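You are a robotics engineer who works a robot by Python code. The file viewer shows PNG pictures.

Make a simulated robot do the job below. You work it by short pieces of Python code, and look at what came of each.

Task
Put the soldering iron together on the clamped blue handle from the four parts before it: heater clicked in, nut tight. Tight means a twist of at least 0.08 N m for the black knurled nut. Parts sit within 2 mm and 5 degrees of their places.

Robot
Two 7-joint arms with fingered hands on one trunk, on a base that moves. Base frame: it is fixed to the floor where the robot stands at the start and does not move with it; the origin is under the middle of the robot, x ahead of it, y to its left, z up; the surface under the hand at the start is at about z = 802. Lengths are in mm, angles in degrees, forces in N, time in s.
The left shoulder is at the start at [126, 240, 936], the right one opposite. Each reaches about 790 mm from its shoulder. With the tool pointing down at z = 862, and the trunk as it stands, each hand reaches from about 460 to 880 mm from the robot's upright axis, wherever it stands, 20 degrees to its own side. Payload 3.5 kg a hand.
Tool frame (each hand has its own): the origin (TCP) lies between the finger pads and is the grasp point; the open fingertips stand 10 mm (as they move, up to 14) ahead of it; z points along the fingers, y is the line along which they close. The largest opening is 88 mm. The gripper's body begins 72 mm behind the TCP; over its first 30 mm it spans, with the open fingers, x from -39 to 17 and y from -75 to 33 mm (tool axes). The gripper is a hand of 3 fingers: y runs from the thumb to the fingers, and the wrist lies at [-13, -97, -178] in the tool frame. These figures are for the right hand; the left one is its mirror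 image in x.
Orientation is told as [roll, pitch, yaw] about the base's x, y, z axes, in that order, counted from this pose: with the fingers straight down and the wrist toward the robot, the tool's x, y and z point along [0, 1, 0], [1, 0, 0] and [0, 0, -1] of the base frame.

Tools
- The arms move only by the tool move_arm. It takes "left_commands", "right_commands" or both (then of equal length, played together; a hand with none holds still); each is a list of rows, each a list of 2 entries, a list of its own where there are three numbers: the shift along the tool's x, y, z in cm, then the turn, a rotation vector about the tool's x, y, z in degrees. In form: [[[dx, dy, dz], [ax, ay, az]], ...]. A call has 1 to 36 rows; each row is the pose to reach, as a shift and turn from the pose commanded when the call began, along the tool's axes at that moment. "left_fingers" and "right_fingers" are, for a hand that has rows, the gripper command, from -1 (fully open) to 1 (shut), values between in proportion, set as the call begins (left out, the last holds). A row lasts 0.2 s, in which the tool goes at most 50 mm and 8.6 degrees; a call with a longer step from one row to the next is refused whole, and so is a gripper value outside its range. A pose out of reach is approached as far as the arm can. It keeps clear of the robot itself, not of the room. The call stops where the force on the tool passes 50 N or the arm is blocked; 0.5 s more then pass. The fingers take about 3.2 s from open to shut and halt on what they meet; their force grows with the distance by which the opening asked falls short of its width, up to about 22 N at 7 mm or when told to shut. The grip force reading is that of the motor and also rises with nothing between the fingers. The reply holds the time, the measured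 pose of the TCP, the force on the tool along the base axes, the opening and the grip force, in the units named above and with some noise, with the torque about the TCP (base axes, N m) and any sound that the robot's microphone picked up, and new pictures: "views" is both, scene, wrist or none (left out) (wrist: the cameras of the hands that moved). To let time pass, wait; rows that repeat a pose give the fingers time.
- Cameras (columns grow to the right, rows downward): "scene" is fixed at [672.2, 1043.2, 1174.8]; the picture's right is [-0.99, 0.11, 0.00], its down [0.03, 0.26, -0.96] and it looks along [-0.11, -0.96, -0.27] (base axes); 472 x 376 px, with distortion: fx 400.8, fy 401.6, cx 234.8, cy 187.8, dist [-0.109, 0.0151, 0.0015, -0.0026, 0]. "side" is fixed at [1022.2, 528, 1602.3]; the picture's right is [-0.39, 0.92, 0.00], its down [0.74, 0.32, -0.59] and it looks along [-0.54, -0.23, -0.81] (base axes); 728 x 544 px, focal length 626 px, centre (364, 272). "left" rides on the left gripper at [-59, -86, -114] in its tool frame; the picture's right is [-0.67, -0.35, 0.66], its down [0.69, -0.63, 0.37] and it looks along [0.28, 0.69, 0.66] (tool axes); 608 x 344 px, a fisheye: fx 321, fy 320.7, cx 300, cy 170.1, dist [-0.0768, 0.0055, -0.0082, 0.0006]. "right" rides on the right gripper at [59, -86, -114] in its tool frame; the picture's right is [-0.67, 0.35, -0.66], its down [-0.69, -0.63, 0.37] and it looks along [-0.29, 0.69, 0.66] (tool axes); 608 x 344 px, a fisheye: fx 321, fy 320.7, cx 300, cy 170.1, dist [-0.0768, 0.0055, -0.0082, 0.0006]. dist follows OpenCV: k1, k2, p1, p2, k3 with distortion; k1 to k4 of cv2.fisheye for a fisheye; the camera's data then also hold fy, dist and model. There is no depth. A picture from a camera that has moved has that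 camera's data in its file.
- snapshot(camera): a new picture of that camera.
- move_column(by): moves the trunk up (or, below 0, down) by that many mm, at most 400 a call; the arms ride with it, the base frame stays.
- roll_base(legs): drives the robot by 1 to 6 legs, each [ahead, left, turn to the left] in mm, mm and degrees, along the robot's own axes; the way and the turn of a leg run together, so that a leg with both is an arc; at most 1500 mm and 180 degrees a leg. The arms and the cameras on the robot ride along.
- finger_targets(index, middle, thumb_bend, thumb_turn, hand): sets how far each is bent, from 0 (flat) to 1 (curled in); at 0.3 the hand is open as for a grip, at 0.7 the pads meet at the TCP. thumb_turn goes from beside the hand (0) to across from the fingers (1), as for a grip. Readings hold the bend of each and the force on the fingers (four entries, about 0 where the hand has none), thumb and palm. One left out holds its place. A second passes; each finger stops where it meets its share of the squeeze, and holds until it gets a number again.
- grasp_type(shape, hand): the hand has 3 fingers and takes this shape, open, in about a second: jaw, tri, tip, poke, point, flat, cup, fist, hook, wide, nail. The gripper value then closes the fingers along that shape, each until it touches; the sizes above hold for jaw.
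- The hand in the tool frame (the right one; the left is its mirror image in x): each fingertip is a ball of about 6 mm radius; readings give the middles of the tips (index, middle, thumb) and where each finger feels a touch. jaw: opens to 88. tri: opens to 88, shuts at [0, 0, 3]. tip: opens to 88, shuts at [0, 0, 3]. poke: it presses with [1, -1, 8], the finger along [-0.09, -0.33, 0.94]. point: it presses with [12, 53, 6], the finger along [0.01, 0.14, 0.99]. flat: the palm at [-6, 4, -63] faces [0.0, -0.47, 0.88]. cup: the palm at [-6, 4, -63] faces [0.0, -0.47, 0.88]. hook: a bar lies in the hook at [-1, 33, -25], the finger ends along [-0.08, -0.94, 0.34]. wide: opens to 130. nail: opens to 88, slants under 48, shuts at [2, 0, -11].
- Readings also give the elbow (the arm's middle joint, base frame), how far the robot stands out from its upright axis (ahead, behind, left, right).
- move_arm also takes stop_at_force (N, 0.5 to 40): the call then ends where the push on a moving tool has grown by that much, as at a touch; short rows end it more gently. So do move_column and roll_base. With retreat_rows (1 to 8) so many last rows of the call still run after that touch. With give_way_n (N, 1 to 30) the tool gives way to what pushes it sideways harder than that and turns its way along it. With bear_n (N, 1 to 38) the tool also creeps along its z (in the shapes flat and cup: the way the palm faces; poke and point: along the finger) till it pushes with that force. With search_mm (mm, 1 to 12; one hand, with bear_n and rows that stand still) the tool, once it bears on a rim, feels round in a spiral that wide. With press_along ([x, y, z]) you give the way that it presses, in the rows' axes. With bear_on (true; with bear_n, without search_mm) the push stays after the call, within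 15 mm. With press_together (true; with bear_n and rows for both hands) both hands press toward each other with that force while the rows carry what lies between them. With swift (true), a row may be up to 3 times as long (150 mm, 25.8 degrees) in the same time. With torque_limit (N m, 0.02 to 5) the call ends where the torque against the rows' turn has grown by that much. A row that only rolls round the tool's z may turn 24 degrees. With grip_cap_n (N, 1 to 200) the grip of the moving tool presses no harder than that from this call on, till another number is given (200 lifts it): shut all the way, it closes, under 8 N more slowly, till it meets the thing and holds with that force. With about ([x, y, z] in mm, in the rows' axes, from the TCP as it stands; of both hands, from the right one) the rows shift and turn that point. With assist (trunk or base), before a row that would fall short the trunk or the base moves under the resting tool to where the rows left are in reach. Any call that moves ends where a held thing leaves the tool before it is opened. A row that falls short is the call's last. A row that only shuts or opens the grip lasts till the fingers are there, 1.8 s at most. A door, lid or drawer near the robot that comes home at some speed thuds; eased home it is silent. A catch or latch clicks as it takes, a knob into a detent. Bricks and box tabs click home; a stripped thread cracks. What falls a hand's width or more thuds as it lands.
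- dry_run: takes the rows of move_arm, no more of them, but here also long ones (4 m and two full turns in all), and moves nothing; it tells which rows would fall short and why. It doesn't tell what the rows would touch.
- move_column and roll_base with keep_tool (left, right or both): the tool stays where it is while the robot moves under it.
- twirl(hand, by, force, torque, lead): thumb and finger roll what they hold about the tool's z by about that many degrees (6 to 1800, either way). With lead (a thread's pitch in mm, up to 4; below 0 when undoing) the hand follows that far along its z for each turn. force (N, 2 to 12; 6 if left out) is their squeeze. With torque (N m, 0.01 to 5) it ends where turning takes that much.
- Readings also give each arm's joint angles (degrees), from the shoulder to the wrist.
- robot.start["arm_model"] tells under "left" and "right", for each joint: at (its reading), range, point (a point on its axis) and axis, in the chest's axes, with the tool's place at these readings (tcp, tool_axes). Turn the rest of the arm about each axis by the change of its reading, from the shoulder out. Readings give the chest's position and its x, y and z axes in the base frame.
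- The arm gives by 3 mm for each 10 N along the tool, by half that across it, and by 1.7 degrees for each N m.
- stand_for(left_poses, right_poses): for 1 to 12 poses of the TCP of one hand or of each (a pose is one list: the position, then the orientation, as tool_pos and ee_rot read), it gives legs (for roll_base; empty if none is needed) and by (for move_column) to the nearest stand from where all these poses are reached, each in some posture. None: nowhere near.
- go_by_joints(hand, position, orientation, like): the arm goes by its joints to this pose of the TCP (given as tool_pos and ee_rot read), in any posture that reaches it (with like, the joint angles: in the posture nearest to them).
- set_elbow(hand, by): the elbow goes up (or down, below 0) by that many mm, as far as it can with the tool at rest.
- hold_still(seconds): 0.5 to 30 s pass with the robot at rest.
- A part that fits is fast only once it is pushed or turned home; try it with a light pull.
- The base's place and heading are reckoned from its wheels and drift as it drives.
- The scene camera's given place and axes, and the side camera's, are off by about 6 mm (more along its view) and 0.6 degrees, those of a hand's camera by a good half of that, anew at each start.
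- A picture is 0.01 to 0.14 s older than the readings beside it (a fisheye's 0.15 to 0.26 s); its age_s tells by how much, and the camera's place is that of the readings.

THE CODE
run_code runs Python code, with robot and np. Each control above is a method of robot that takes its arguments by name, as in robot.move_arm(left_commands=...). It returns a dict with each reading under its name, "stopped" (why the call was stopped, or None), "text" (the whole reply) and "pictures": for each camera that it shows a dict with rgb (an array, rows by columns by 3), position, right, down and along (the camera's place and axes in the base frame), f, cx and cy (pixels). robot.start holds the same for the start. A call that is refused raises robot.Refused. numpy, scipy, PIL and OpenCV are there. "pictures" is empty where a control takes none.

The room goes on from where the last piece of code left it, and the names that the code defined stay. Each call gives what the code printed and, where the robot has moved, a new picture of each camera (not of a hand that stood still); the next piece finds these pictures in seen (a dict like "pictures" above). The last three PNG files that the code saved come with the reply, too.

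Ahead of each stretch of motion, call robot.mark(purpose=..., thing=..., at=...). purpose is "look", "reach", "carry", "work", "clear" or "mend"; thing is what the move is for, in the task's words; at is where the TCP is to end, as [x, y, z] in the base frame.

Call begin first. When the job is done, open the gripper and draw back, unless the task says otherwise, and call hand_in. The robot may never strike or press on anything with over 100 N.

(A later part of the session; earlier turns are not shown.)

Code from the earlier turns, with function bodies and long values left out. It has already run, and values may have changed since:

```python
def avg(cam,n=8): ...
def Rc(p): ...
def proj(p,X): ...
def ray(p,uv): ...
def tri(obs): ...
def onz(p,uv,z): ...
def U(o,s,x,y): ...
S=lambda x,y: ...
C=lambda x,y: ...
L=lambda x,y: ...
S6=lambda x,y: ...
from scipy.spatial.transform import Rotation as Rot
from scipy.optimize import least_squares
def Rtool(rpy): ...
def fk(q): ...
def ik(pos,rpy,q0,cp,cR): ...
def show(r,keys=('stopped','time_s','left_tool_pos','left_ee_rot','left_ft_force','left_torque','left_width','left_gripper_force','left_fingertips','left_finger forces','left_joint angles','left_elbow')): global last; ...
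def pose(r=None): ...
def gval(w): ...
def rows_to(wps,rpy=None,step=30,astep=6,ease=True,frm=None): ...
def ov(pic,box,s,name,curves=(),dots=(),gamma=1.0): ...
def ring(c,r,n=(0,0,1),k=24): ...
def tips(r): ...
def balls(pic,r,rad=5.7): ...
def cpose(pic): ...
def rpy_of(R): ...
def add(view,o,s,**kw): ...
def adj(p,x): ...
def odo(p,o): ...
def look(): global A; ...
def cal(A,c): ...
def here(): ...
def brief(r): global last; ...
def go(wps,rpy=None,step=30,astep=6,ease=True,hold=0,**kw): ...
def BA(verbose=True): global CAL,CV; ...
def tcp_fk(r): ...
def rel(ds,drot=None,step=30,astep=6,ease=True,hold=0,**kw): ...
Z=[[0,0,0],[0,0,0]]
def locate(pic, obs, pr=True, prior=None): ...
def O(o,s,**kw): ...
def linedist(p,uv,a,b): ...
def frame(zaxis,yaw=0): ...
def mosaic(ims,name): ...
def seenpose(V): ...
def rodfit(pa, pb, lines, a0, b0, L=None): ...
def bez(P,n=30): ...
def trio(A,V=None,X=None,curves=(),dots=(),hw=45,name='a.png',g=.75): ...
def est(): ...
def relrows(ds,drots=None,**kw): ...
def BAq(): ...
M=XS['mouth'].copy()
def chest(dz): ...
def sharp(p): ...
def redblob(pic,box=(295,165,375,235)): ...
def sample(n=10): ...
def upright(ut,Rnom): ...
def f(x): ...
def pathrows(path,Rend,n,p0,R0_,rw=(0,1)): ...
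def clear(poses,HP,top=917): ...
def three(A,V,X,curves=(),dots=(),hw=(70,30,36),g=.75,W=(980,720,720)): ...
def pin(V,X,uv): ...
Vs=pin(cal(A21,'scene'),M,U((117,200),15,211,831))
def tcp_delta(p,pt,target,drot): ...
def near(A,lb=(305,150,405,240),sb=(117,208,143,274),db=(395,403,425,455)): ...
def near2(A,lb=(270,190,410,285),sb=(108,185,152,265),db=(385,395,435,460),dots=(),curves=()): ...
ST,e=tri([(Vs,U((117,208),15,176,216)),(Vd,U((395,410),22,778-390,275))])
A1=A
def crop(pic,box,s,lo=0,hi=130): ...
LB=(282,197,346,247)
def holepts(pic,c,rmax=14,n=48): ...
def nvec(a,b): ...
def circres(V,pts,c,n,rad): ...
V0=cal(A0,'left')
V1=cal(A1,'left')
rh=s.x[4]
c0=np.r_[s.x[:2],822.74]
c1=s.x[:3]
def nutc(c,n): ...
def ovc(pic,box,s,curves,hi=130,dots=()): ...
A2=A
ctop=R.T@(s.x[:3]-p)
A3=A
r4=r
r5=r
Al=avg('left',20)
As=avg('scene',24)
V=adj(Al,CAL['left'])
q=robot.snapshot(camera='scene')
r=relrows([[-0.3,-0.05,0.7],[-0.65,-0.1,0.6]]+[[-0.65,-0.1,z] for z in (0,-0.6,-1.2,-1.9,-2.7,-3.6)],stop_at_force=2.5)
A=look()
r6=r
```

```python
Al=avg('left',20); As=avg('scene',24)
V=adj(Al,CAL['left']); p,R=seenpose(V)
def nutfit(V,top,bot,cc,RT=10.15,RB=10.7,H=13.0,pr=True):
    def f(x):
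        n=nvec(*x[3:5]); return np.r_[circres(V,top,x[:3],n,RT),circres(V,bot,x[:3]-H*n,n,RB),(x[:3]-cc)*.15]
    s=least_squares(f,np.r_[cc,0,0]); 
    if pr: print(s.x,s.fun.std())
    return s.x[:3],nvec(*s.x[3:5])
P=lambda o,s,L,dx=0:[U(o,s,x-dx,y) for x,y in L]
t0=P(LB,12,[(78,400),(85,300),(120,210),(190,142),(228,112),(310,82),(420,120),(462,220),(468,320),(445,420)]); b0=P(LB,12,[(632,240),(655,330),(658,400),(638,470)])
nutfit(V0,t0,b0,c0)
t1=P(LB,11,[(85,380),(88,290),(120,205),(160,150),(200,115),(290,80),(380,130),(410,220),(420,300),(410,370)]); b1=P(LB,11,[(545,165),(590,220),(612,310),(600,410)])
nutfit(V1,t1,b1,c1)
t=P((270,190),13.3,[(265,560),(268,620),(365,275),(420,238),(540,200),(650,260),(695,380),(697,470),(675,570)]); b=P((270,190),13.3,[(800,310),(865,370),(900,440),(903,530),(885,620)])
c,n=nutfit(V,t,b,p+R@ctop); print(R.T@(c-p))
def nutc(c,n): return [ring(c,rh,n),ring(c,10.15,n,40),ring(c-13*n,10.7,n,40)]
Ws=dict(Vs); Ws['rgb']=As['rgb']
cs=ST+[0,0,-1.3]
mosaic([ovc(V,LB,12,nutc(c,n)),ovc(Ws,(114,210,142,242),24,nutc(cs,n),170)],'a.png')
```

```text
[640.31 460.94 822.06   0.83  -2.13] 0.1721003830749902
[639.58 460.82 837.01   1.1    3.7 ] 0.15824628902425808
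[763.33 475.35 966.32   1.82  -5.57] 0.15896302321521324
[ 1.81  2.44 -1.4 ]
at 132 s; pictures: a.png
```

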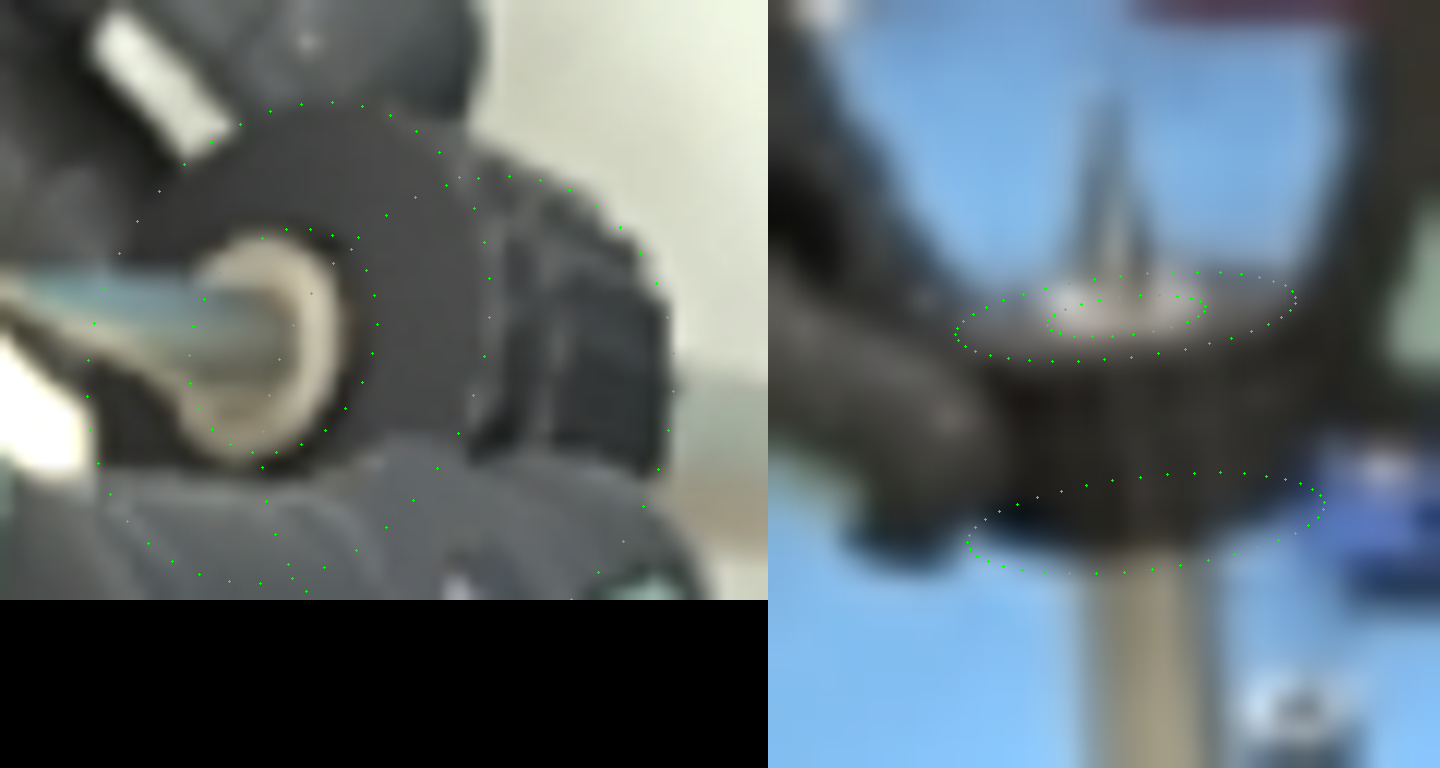

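```python
ctop=np.array([1.8,2.1,-1.9])
p,R=est(); pt=p+R@ctop; print(p,pt)
robot.mark(purpose='carry',thing='black knurled nut',at=[761,474,926])
zs=[-1.5,-4.5,-9,-14,-19,-24,-28.5,-32,-34.5]
ds=[];dr=[]
for i,z in enumerate(zs):
    f=min(1,(i+1)/6); rv=np.array([-4.2,-0.3,0])*f
    ds.append(tcp_delta(p,pt,pt+[-0.016*z,-0.003*z,z],rv)); dr.append(rv)
r=relrows(ds,dr,stop_at_force=4)
print(r['stopped'],tcp_fk(r)-tcp_fk(r6))
A=look(); A7=A; r7=r
near2(A,lb=(220,170,380,275),sb=(100,190,160,275),db=(385,385,440,470))
```

```text
[761.   474.15 965.51] [763.23 475.86 967.34]
time_s: 134.4
left_tool_pos: [760.6, 474.5, 931.2]
left_ee_rot: [-0.8, 4.0, 0.1]
left_ft_force: [-0.1, -0.3, -0.7]
left_torque: [0.02, 0.0, 0.0]
left_width: 15.8
left_gripper_force: 7.2
left_bend: [0.62, 0.62, 0.64, 1.0]
left_finger forces: [2.2, 3.4, 0.0, 0.0, 5.5, 0.0]
left_fingertips: [[-4.8, 15.5, 3.2], [10.1, 13.2, 4.0], [-0.3, -13.1, 2.4]]
left_touch: [[-4.3, 10.9, 3.8], [6.9, 11.2, 4.6], [0.7, -8.8, 3.0]]
left_joint angles: [43.0, 64.5, -33.9, 90.7, 78.6, -75.7, 51.4]
left joints allow a turn about the tool's z of: [90.0, -90.0]
None [  0.39   0.34 -35.75]
TCP [760.41 474.01 929.74] [-0.88  4.12  0.05]
at 134 s; pictures: scene, left, side, a.png, b.png
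```

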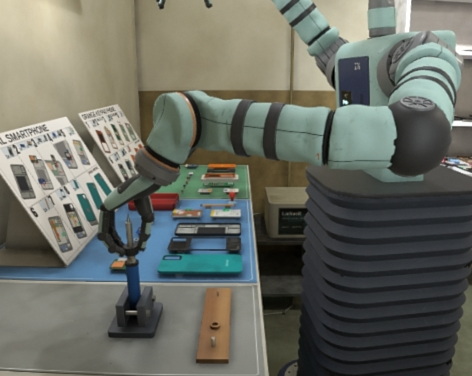

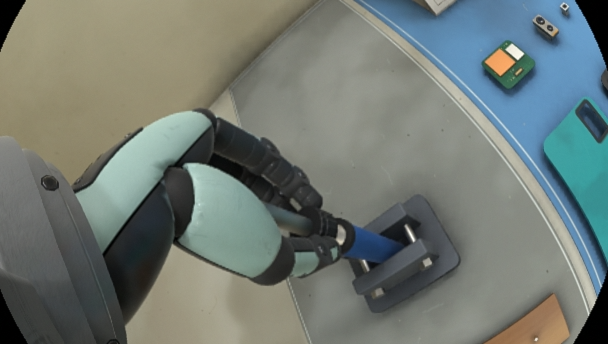

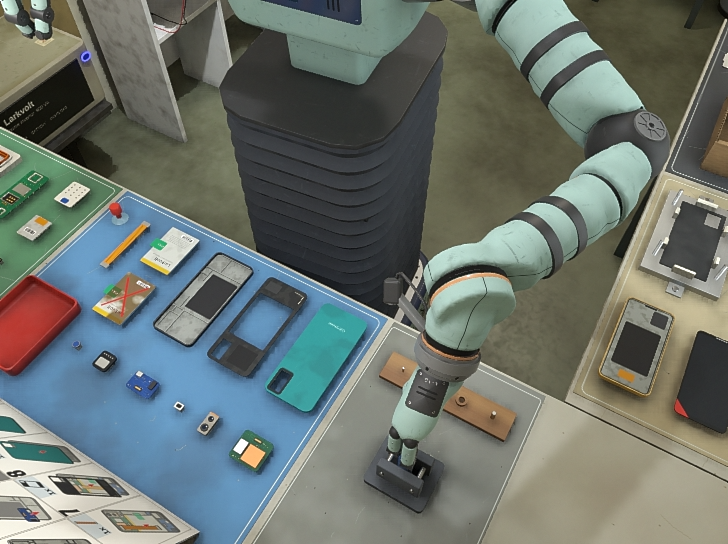

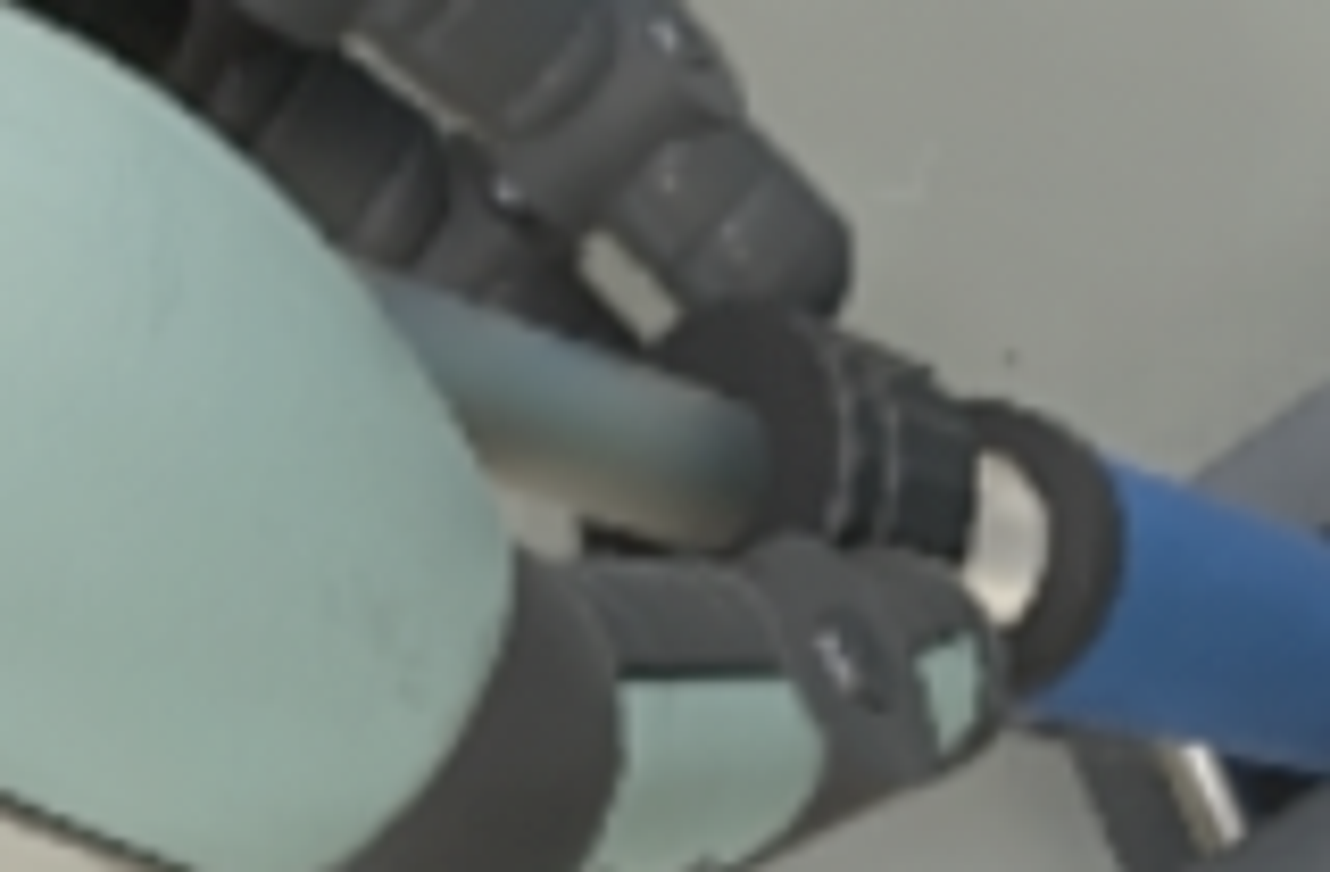

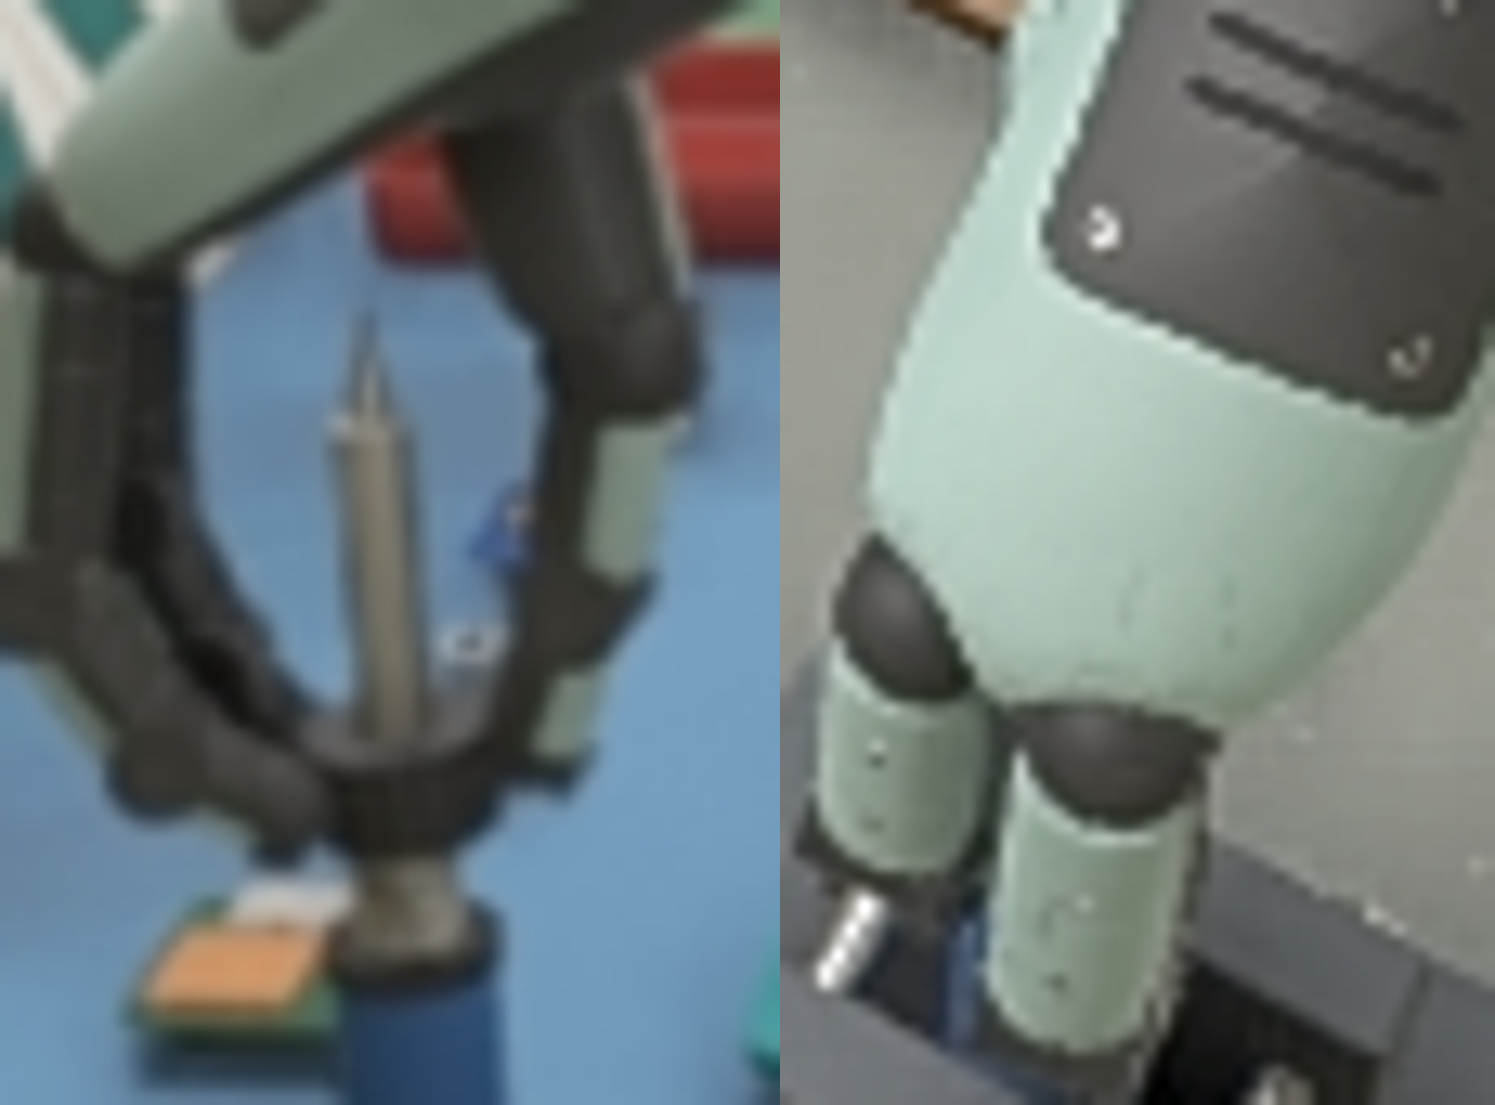

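```python
V=cal(A,'left'); p,R=seenpose(V); S=1330/160
t=P((220,170),S,[(582,525),(580,555),(650,345),(680,322),(750,298),(820,345),(843,420),(841,490),(830,535)]); b=P((220,170),S,[(930,375),(975,455),(978,520),(968,560)])
c,n=nutfit(V,t,b,p+R@ctop); print(R.T@(c-p))
if np.degrees(np.arccos(n[2]))<3.5:
    robot.mark(purpose='carry',thing='black knurled nut',at=[760.6,474.3,925])
    r=relrows([[0,0,-z] for z in np.arange(0.8,10.5,0.8)],stop_at_force=2.8)
    print(r['stopped'],tcp_fk(r)-tcp_fk(r7))
    A=look(); A8=A; r8=r
    near2(A,lb=(270,190,380,270),sb=(100,190,160,275),db=(385,385,440,470))
```

```text
[762.9  476.56 930.46   2.43  -0.11] 0.20774130594824616
[ 2.54  2.43 -0.93]
time_s: 136.5
left_tool_pos: [760.3, 474.4, 927.6]
left_ee_rot: [-1.3, 4.1, 0.0]
left_ft_force: [0.7, 1.0, 0.5]
left_torque: [-0.02, -0.01, -0.01]
left_width: 17.0
left_gripper_force: 10.1
left_bend: [0.63, 0.63, 0.64, 1.0]
left_finger forces: [3.9, 5.3, 0.1, 0.0, 8.7, 0.0]
left_fingertips: [[-6.0, 14.7, 1.6], [8.7, 13.9, 3.4], [-0.3, -13.1, 2.4]]
left_touch: [[-4.2, 11.0, 1.8], [6.6, 10.2, 2.7], [0.1, -9.0, 1.8]]
left_joint angles: [42.6, 64.4, -33.8, 90.4, 78.6, -74.9, 50.9]
left joints allow a turn about the tool's z of: [90.0, -90.0]
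stopped in row 8 (left hand): the force on the tool changed by as much as was asked; the commanded pose now lies on the row's line, as far along as the tool got
stopped in row 8 (left hand): the force on the tool changed by as much as was asked; the commanded pose now lies on the row's line, as far along as the tool got [-0.3   0.3  -3.06]
TCP [759.99 474.2  927.5 ] [-1.28  4.15 -0.03]
at 136 s; pictures: scene, left, side, a.png, b.png
```

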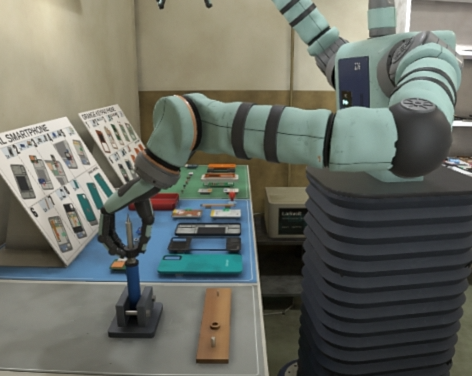

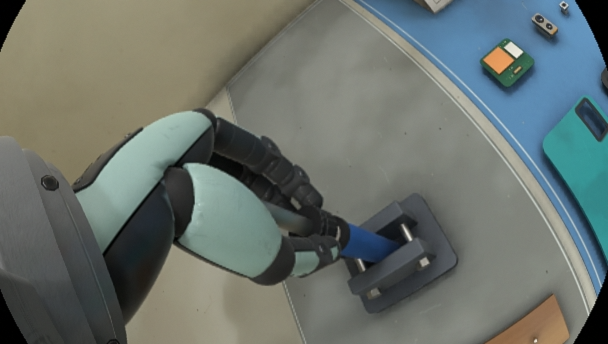

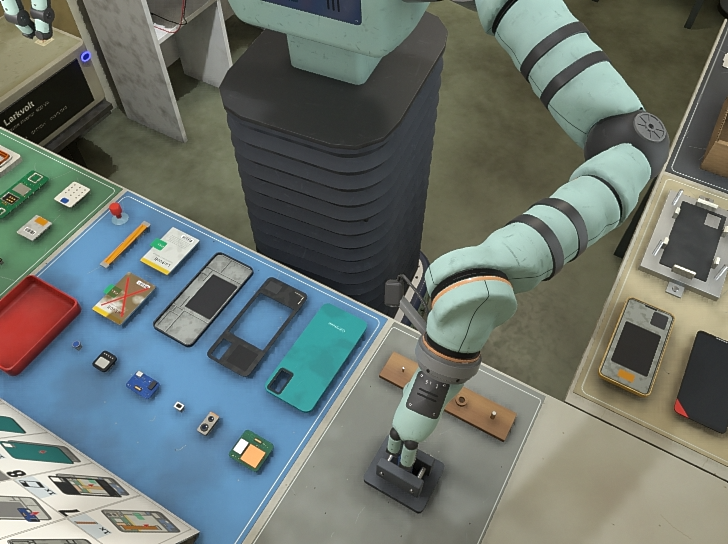

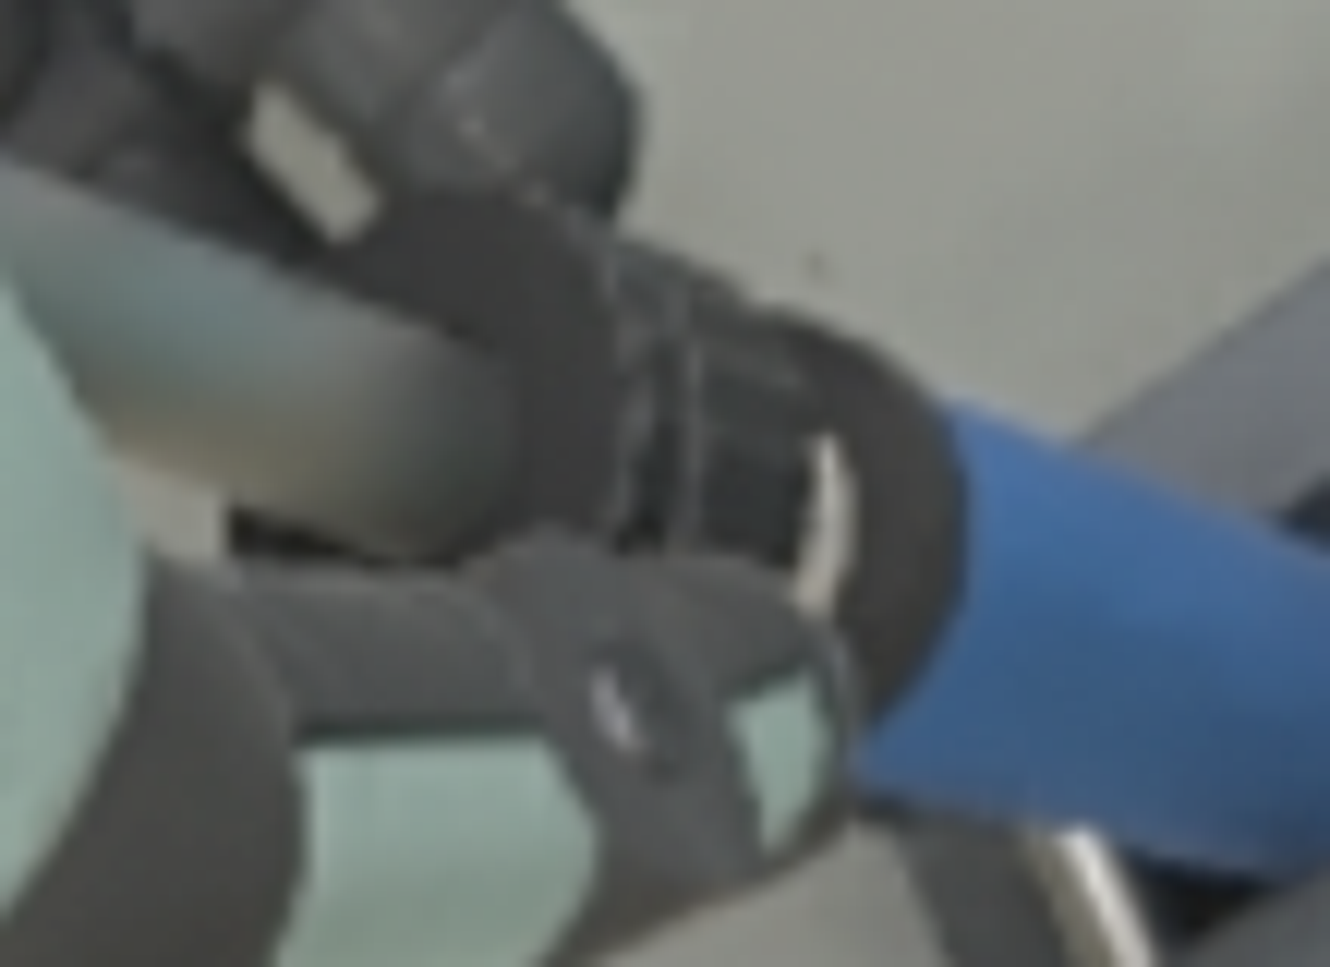

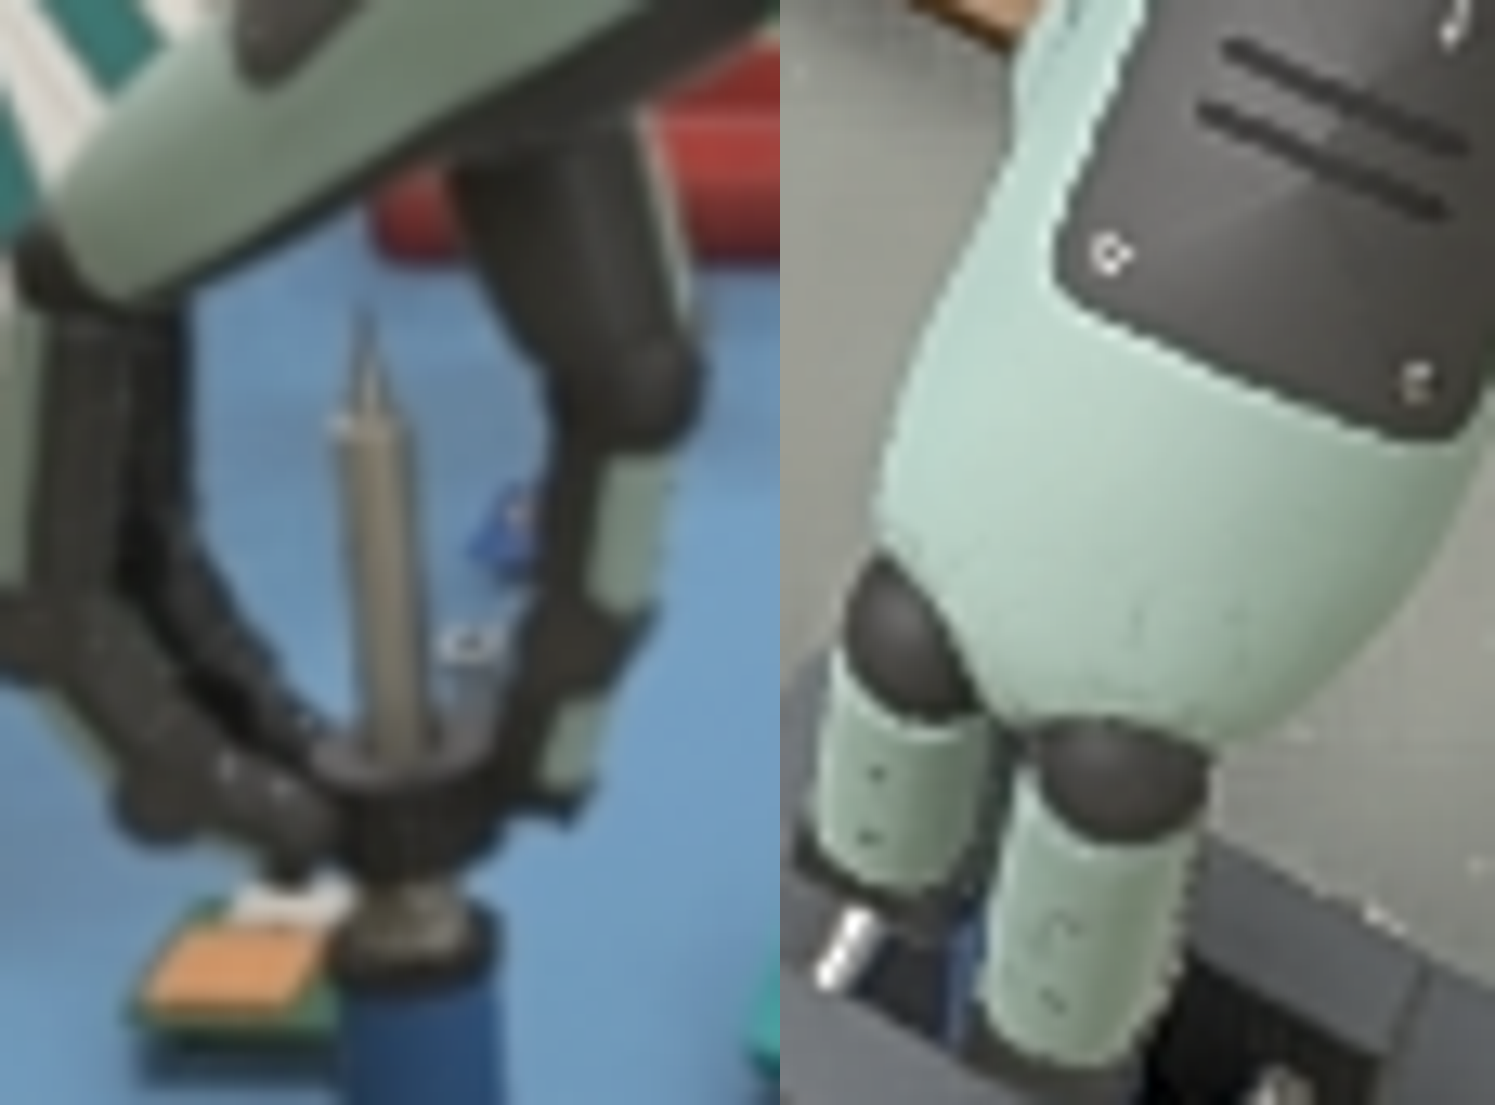

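```python
Al=avg('left',20); As=avg('scene',24)
V=adj(Al,CAL['left']); p,R=seenpose(V); S=1330/110
t=P((270,190),S,[(228,515),(228,550),(345,243),(385,208),(480,190),(575,245),(617,350),(616,440),(595,520)]); b=P((270,190),S,[(745,295),(812,440),(814,500),(800,560)])
c,n=nutfit(V,t,b,p+R@ctop); print(R.T@(c-p))
# stub base and collar
sb=P((270,190),S,[(835,438),(855,490),(854,545),(833,605)])
s=least_squares(lambda x:circres(V,sb,np.r_[x,906.7],nvec(0,0),7.0),M[:2]); print('stub',s.x)
Ws=dict(Vs); Ws['rgb']=As['rgb']
cs=np.r_[M[:2]+[-0.15,-0.05],929.8]
mosaic([ovc(V,(282,197,360,255),10,nutc(c,n)+[ring(np.r_[s.x,906.7],7),ring(np.r_[s.x,906.7],10.5)],170),ovc(Ws,(117,238,147,272),24,nutc(cs,n)+[ring(np.r_[M[:2],906.7],10.5)],170)],'a.png')
crop(As,(112,232,152,272),24,0,150).save('b.png')
```

```text
[762.34 476.44 929.26   2.43   0.21] 0.12911169178271176
[ 2.19  2.22 -1.97]
stub [762.31 476.36]
at 136 s; pictures: a.png, b.png
```

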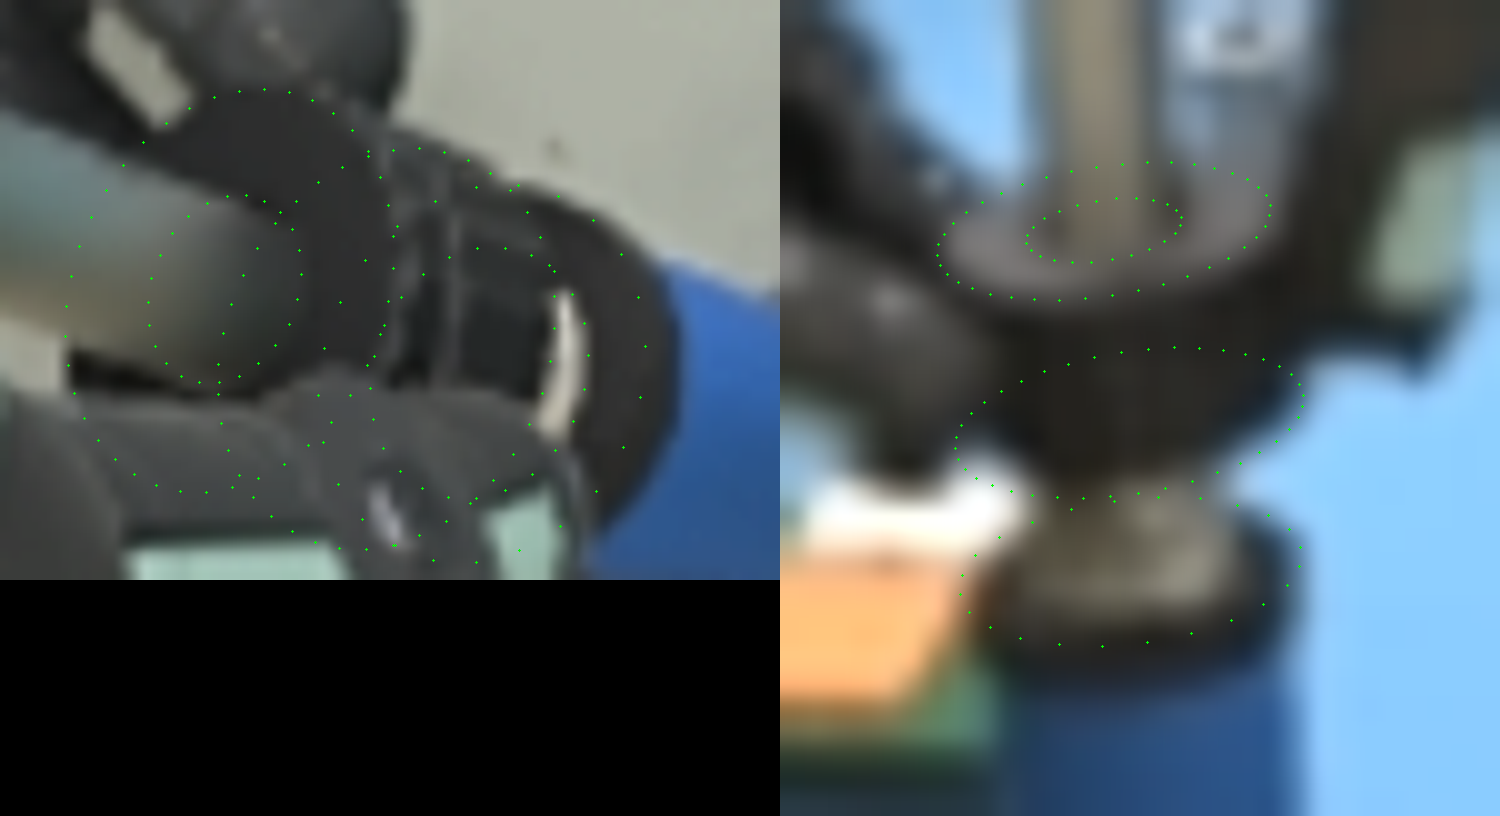

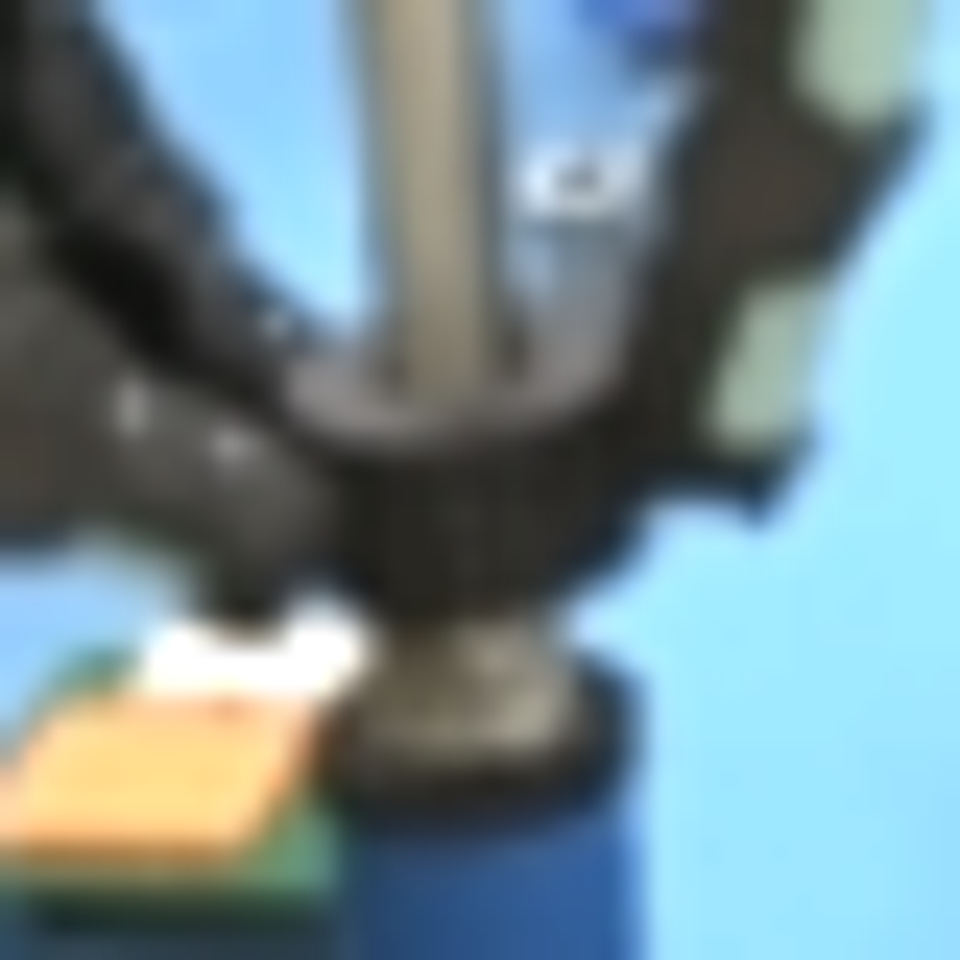

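```python
cax=np.array([1.5,1.75,2.5])
def turnrows(angs,dz=None,tilt=(0,0,0),shift=(0,0,0),ft=None,frm=None):
    # clockwise (seen from above) about the vertical through the nut's axis
    p,R=frm if frm else est(); pt=p+R@cax; rows=[]; n=len(angs)
    for i,a in enumerate(angs):
        f=min(1,(i+1)/(ft or n))
        Q=Rot.from_rotvec([0,0,-a],degrees=True)*Rot.from_rotvec(np.array(tilt,float)*f,degrees=True)
        dd=pt+np.array(shift)*f+[0,0,0 if dz is None else dz[i]]+Q.apply(p-pt)-p
        rows.append([(R.T@dd/10).tolist(),(R.T@Q.as_rotvec(degrees=True)).tolist()])
    return rows
for lim in (110,-110):
    angs=np.linspace(0,lim,23)[1:]
    print(robot.dry_run(left_commands=turnrows(angs,tilt=(0,-1.5,0),ft=2))['text'])
```

```text
left hand would fall short: row 22 (row 22: the arm is stretched; short by 1.0 mm and 4.0 degrees; the last pose is in reach with the trunk moved by -150.0 mm; with assist the robot looks for a place from which the rows are in reach)
left fingertips at the last pose, as now bent (base frame): [[750.0, 467.0, 925.0], [764.0, 462.0, 923.0], [765.0, 490.0, 926.0]]
every row is in reach
left fingertips at the last pose, as now bent (base frame): [[764.0, 490.0, 925.0], [750.0, 484.0, 923.0], [768.0, 462.0, 926.0]]
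at 136 s; pictures: scene, side
```

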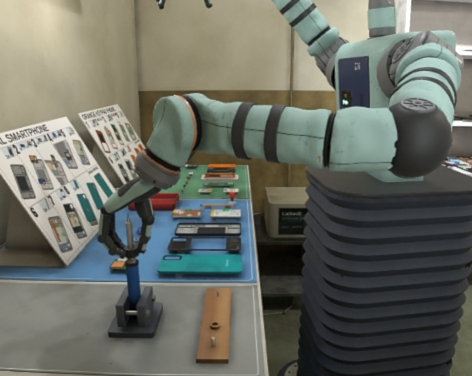

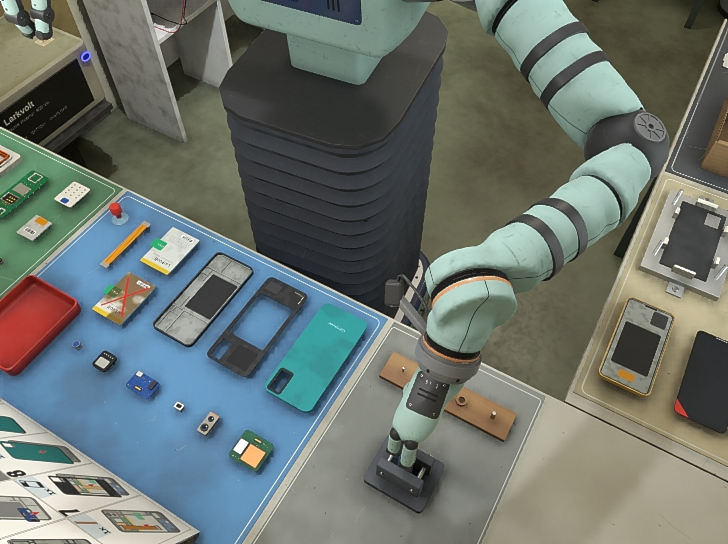

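```python
robot.mark(purpose='work',thing='black knurled nut',at=[761,477,927])
angs=[2,7,14,22,30,38,46,54,62,70,76,80]
r=robot.move_arm(left_commands=turnrows(angs,tilt=(0,-1.5,0),ft=2),bear_n=3,torque_limit=0.1); brief(r)
print(r['stopped'],tcp_fk(r)-tcp_fk(r8))
A=look(); A9=A; r9=r
near2(A,lb=(270,190,380,270),sb=(100,190,160,275),db=(385,400,440,470))
```

```text
time_s: 139.2
left_tool_pos: [760.4, 477.7, 923.6]
left_ee_rot: [-1.0, 2.5, -80.0]
left_ft_force: [2.3, 2.6, 1.5]
left_torque: [-0.01, 0.0, 0.04]
left_width: 16.5
left_gripper_force: 9.8
left_bend: [0.64, 0.63, 0.64, 1.0]
left_finger forces: [3.1, 5.7, 0.0, 0.1, 9.4, 0.1]
left_fingertips: [[-5.2, 14.1, 1.7], [8.7, 13.9, 3.4], [0.8, -13.7, 3.1]]
left_touch: [[-3.9, 9.9, 2.0], [7.8, 11.0, 3.0], [1.1, -9.2, 1.8]]
left_joint angles: [55.9, 51.5, -29.2, 49.7, 128.7, -106.8, -46.3]
left joints allow a turn about the tool's z of: [20.0, -170.0]
None [-0.11  2.14 -3.76]
TCP [759.38 477.72 922.42] [ -1.07   2.69 -80.07]
at 139 s; pictures: scene, left, side, a.png, b.png
```

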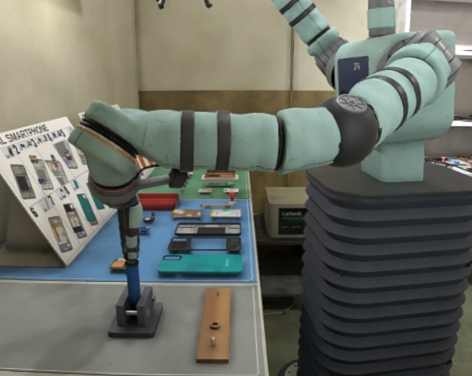

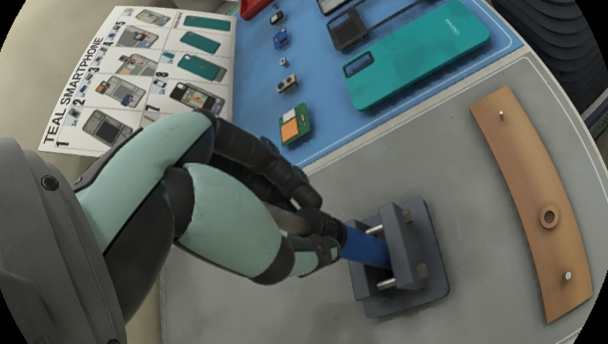

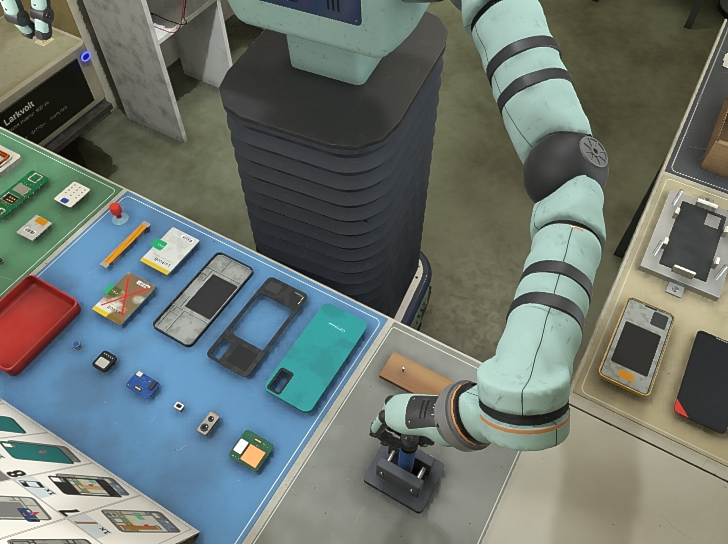

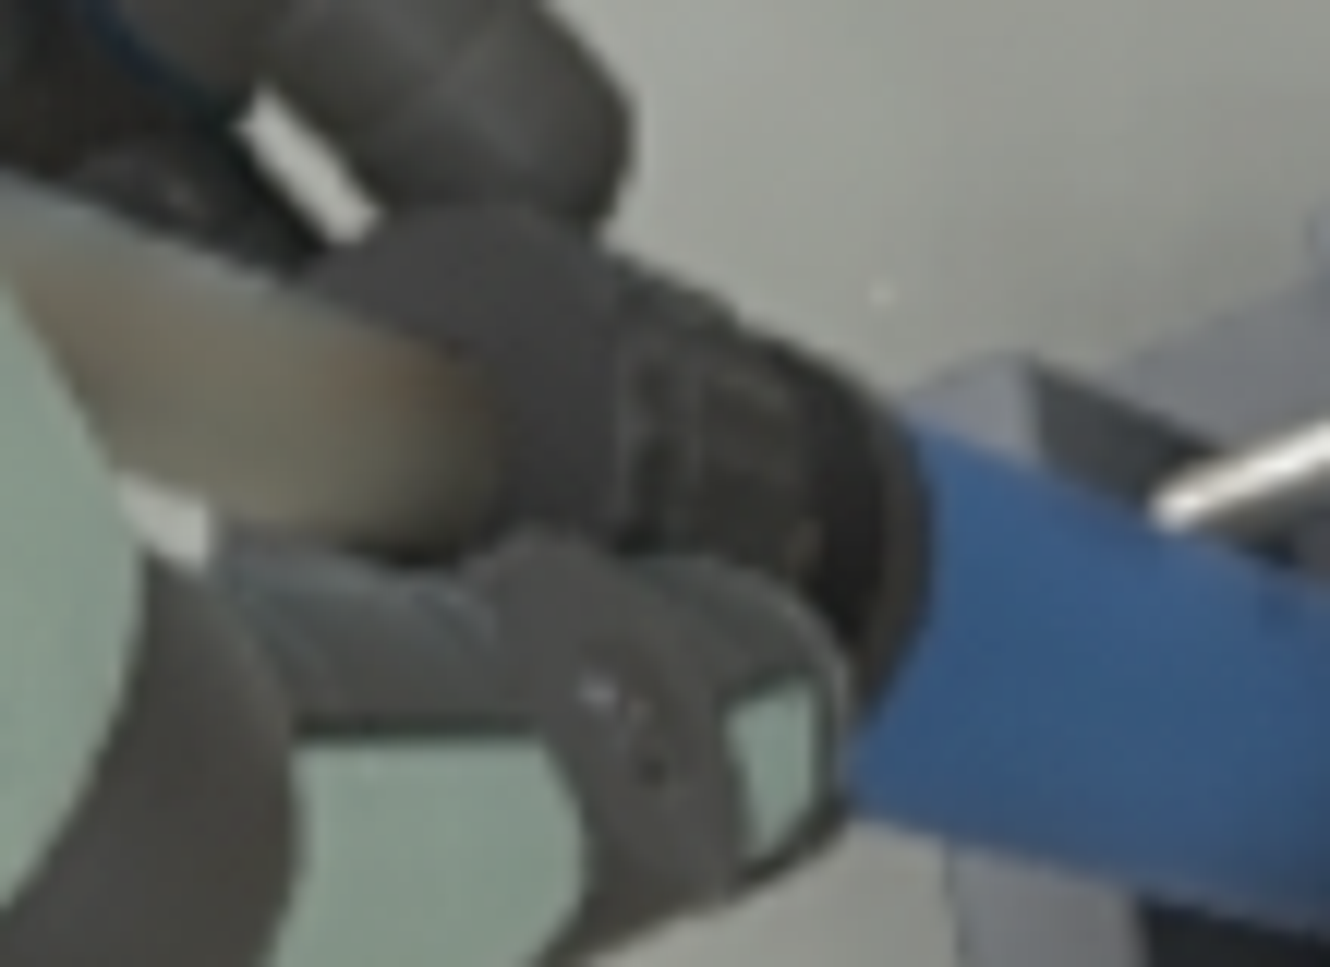

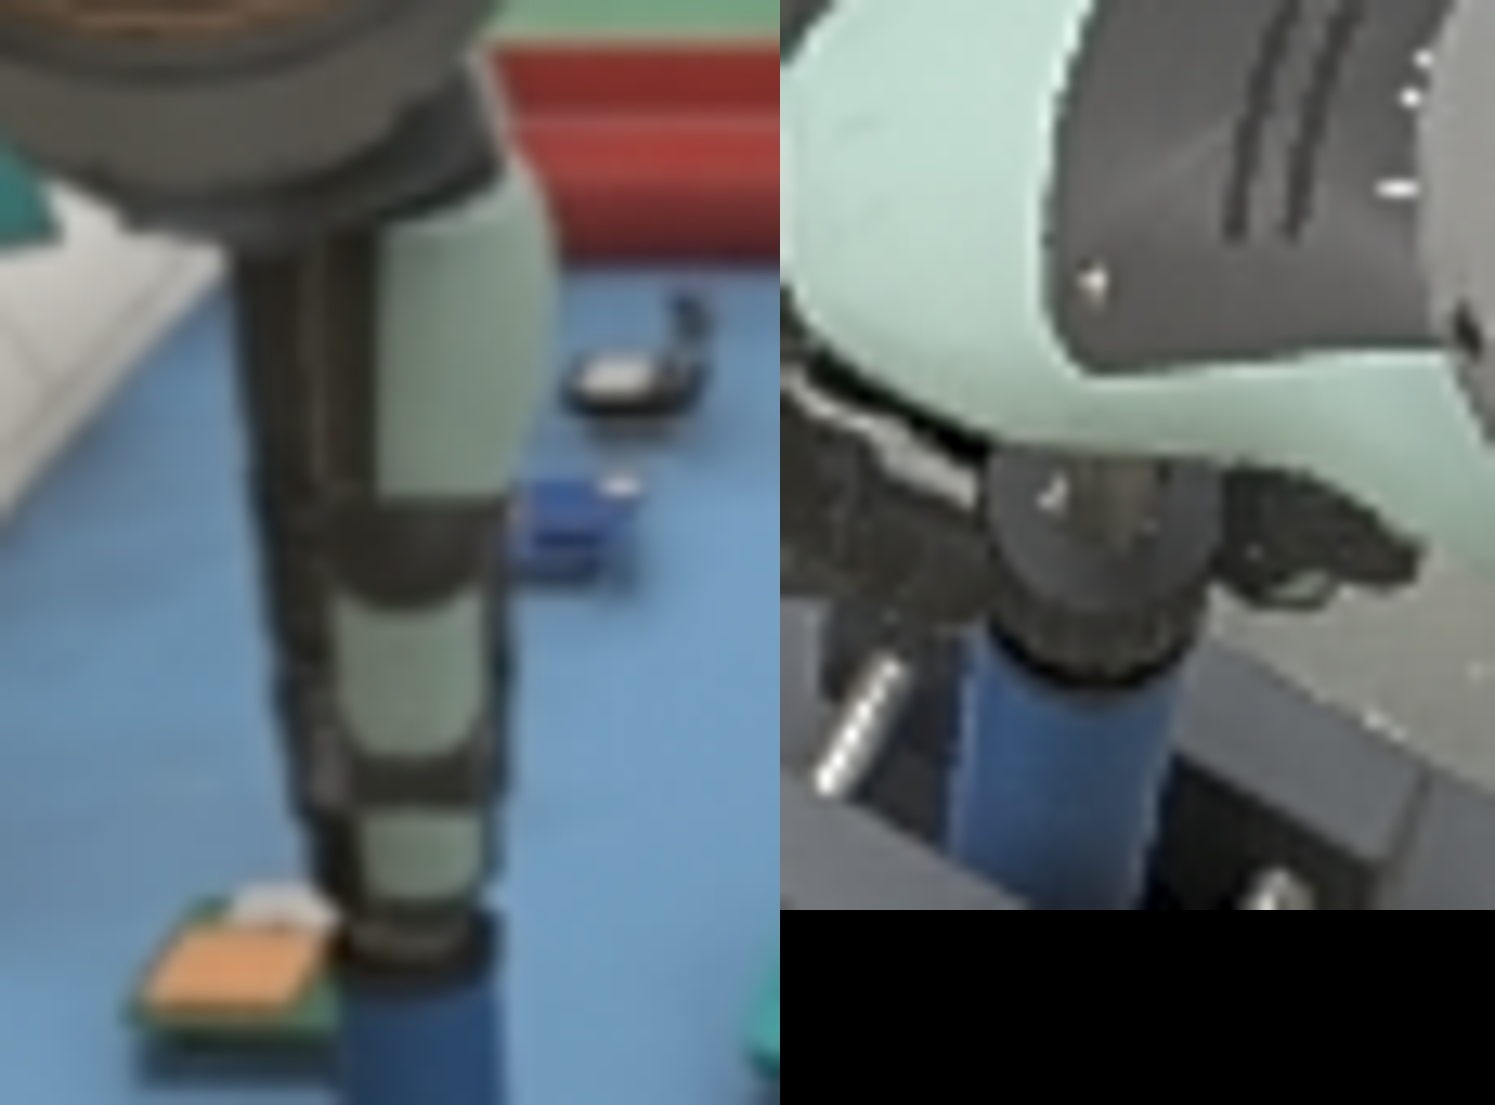

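```python
cax=np.array([1.7,2.2,2.5])
def prof(tot,mx=8.3):
    n=int(np.ceil((abs(tot)-2*4.0)/mx)); st=[4.0]+[(abs(tot)-8)/n]*n+[4.0]
    return (np.sign(tot)*np.cumsum(st)).tolist()
rows=[Z]+turnrows(prof(-165),shift=(0.5,0.7,0.4),ft=2)
print(len(rows),robot.dry_run(left_commands=rows)['text'])
robot.mark(purpose='work',thing='black knurled nut',at=[764,473,924])
r=robot.move_arm(left_commands=rows,left_fingers=gval(28)); brief(r)
A=look(); A10=A; r10=r
near2(A,lb=(270,190,380,270),sb=(100,190,160,275),db=(385,400,440,470))
```

```text
22 every row is in reach
left fingertips at the last pose, as now bent (base frame): [[770.0, 487.0, 921.0], [756.0, 488.0, 920.0], [762.0, 461.0, 921.0]]
time_s: 145.1
left_tool_pos: [763.8, 473.9, 923.3]
left_ee_rot: [-1.0, 2.3, 85.3]
left_ft_force: [-0.6, 0.7, -0.2]
left_torque: [0.01, 0.0, 0.01]
left_width: 28.9
left_gripper_force: 0.0
left_bend: [0.58, 0.58, 0.57, 1.0]
left_finger forces: [0.0, 0.1, 0.1, 0.1, 0.0, 0.0]
left_fingertips: [[-5.3, 20.0, 3.4], [10.4, 20.2, 3.4], [-0.2, -21.0, 2.1]]
left_joint angles: [56.8, 47.2, -42.3, 77.1, 87.3, -139.9, 164.6]
left joints allow a turn about the tool's z of: [180.0, 0.0]
TCP [763.18 473.37 923.35] [-0.97  2.45 85.21]
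at 145 s; pictures: scene, left, side, a.png, b.png
```

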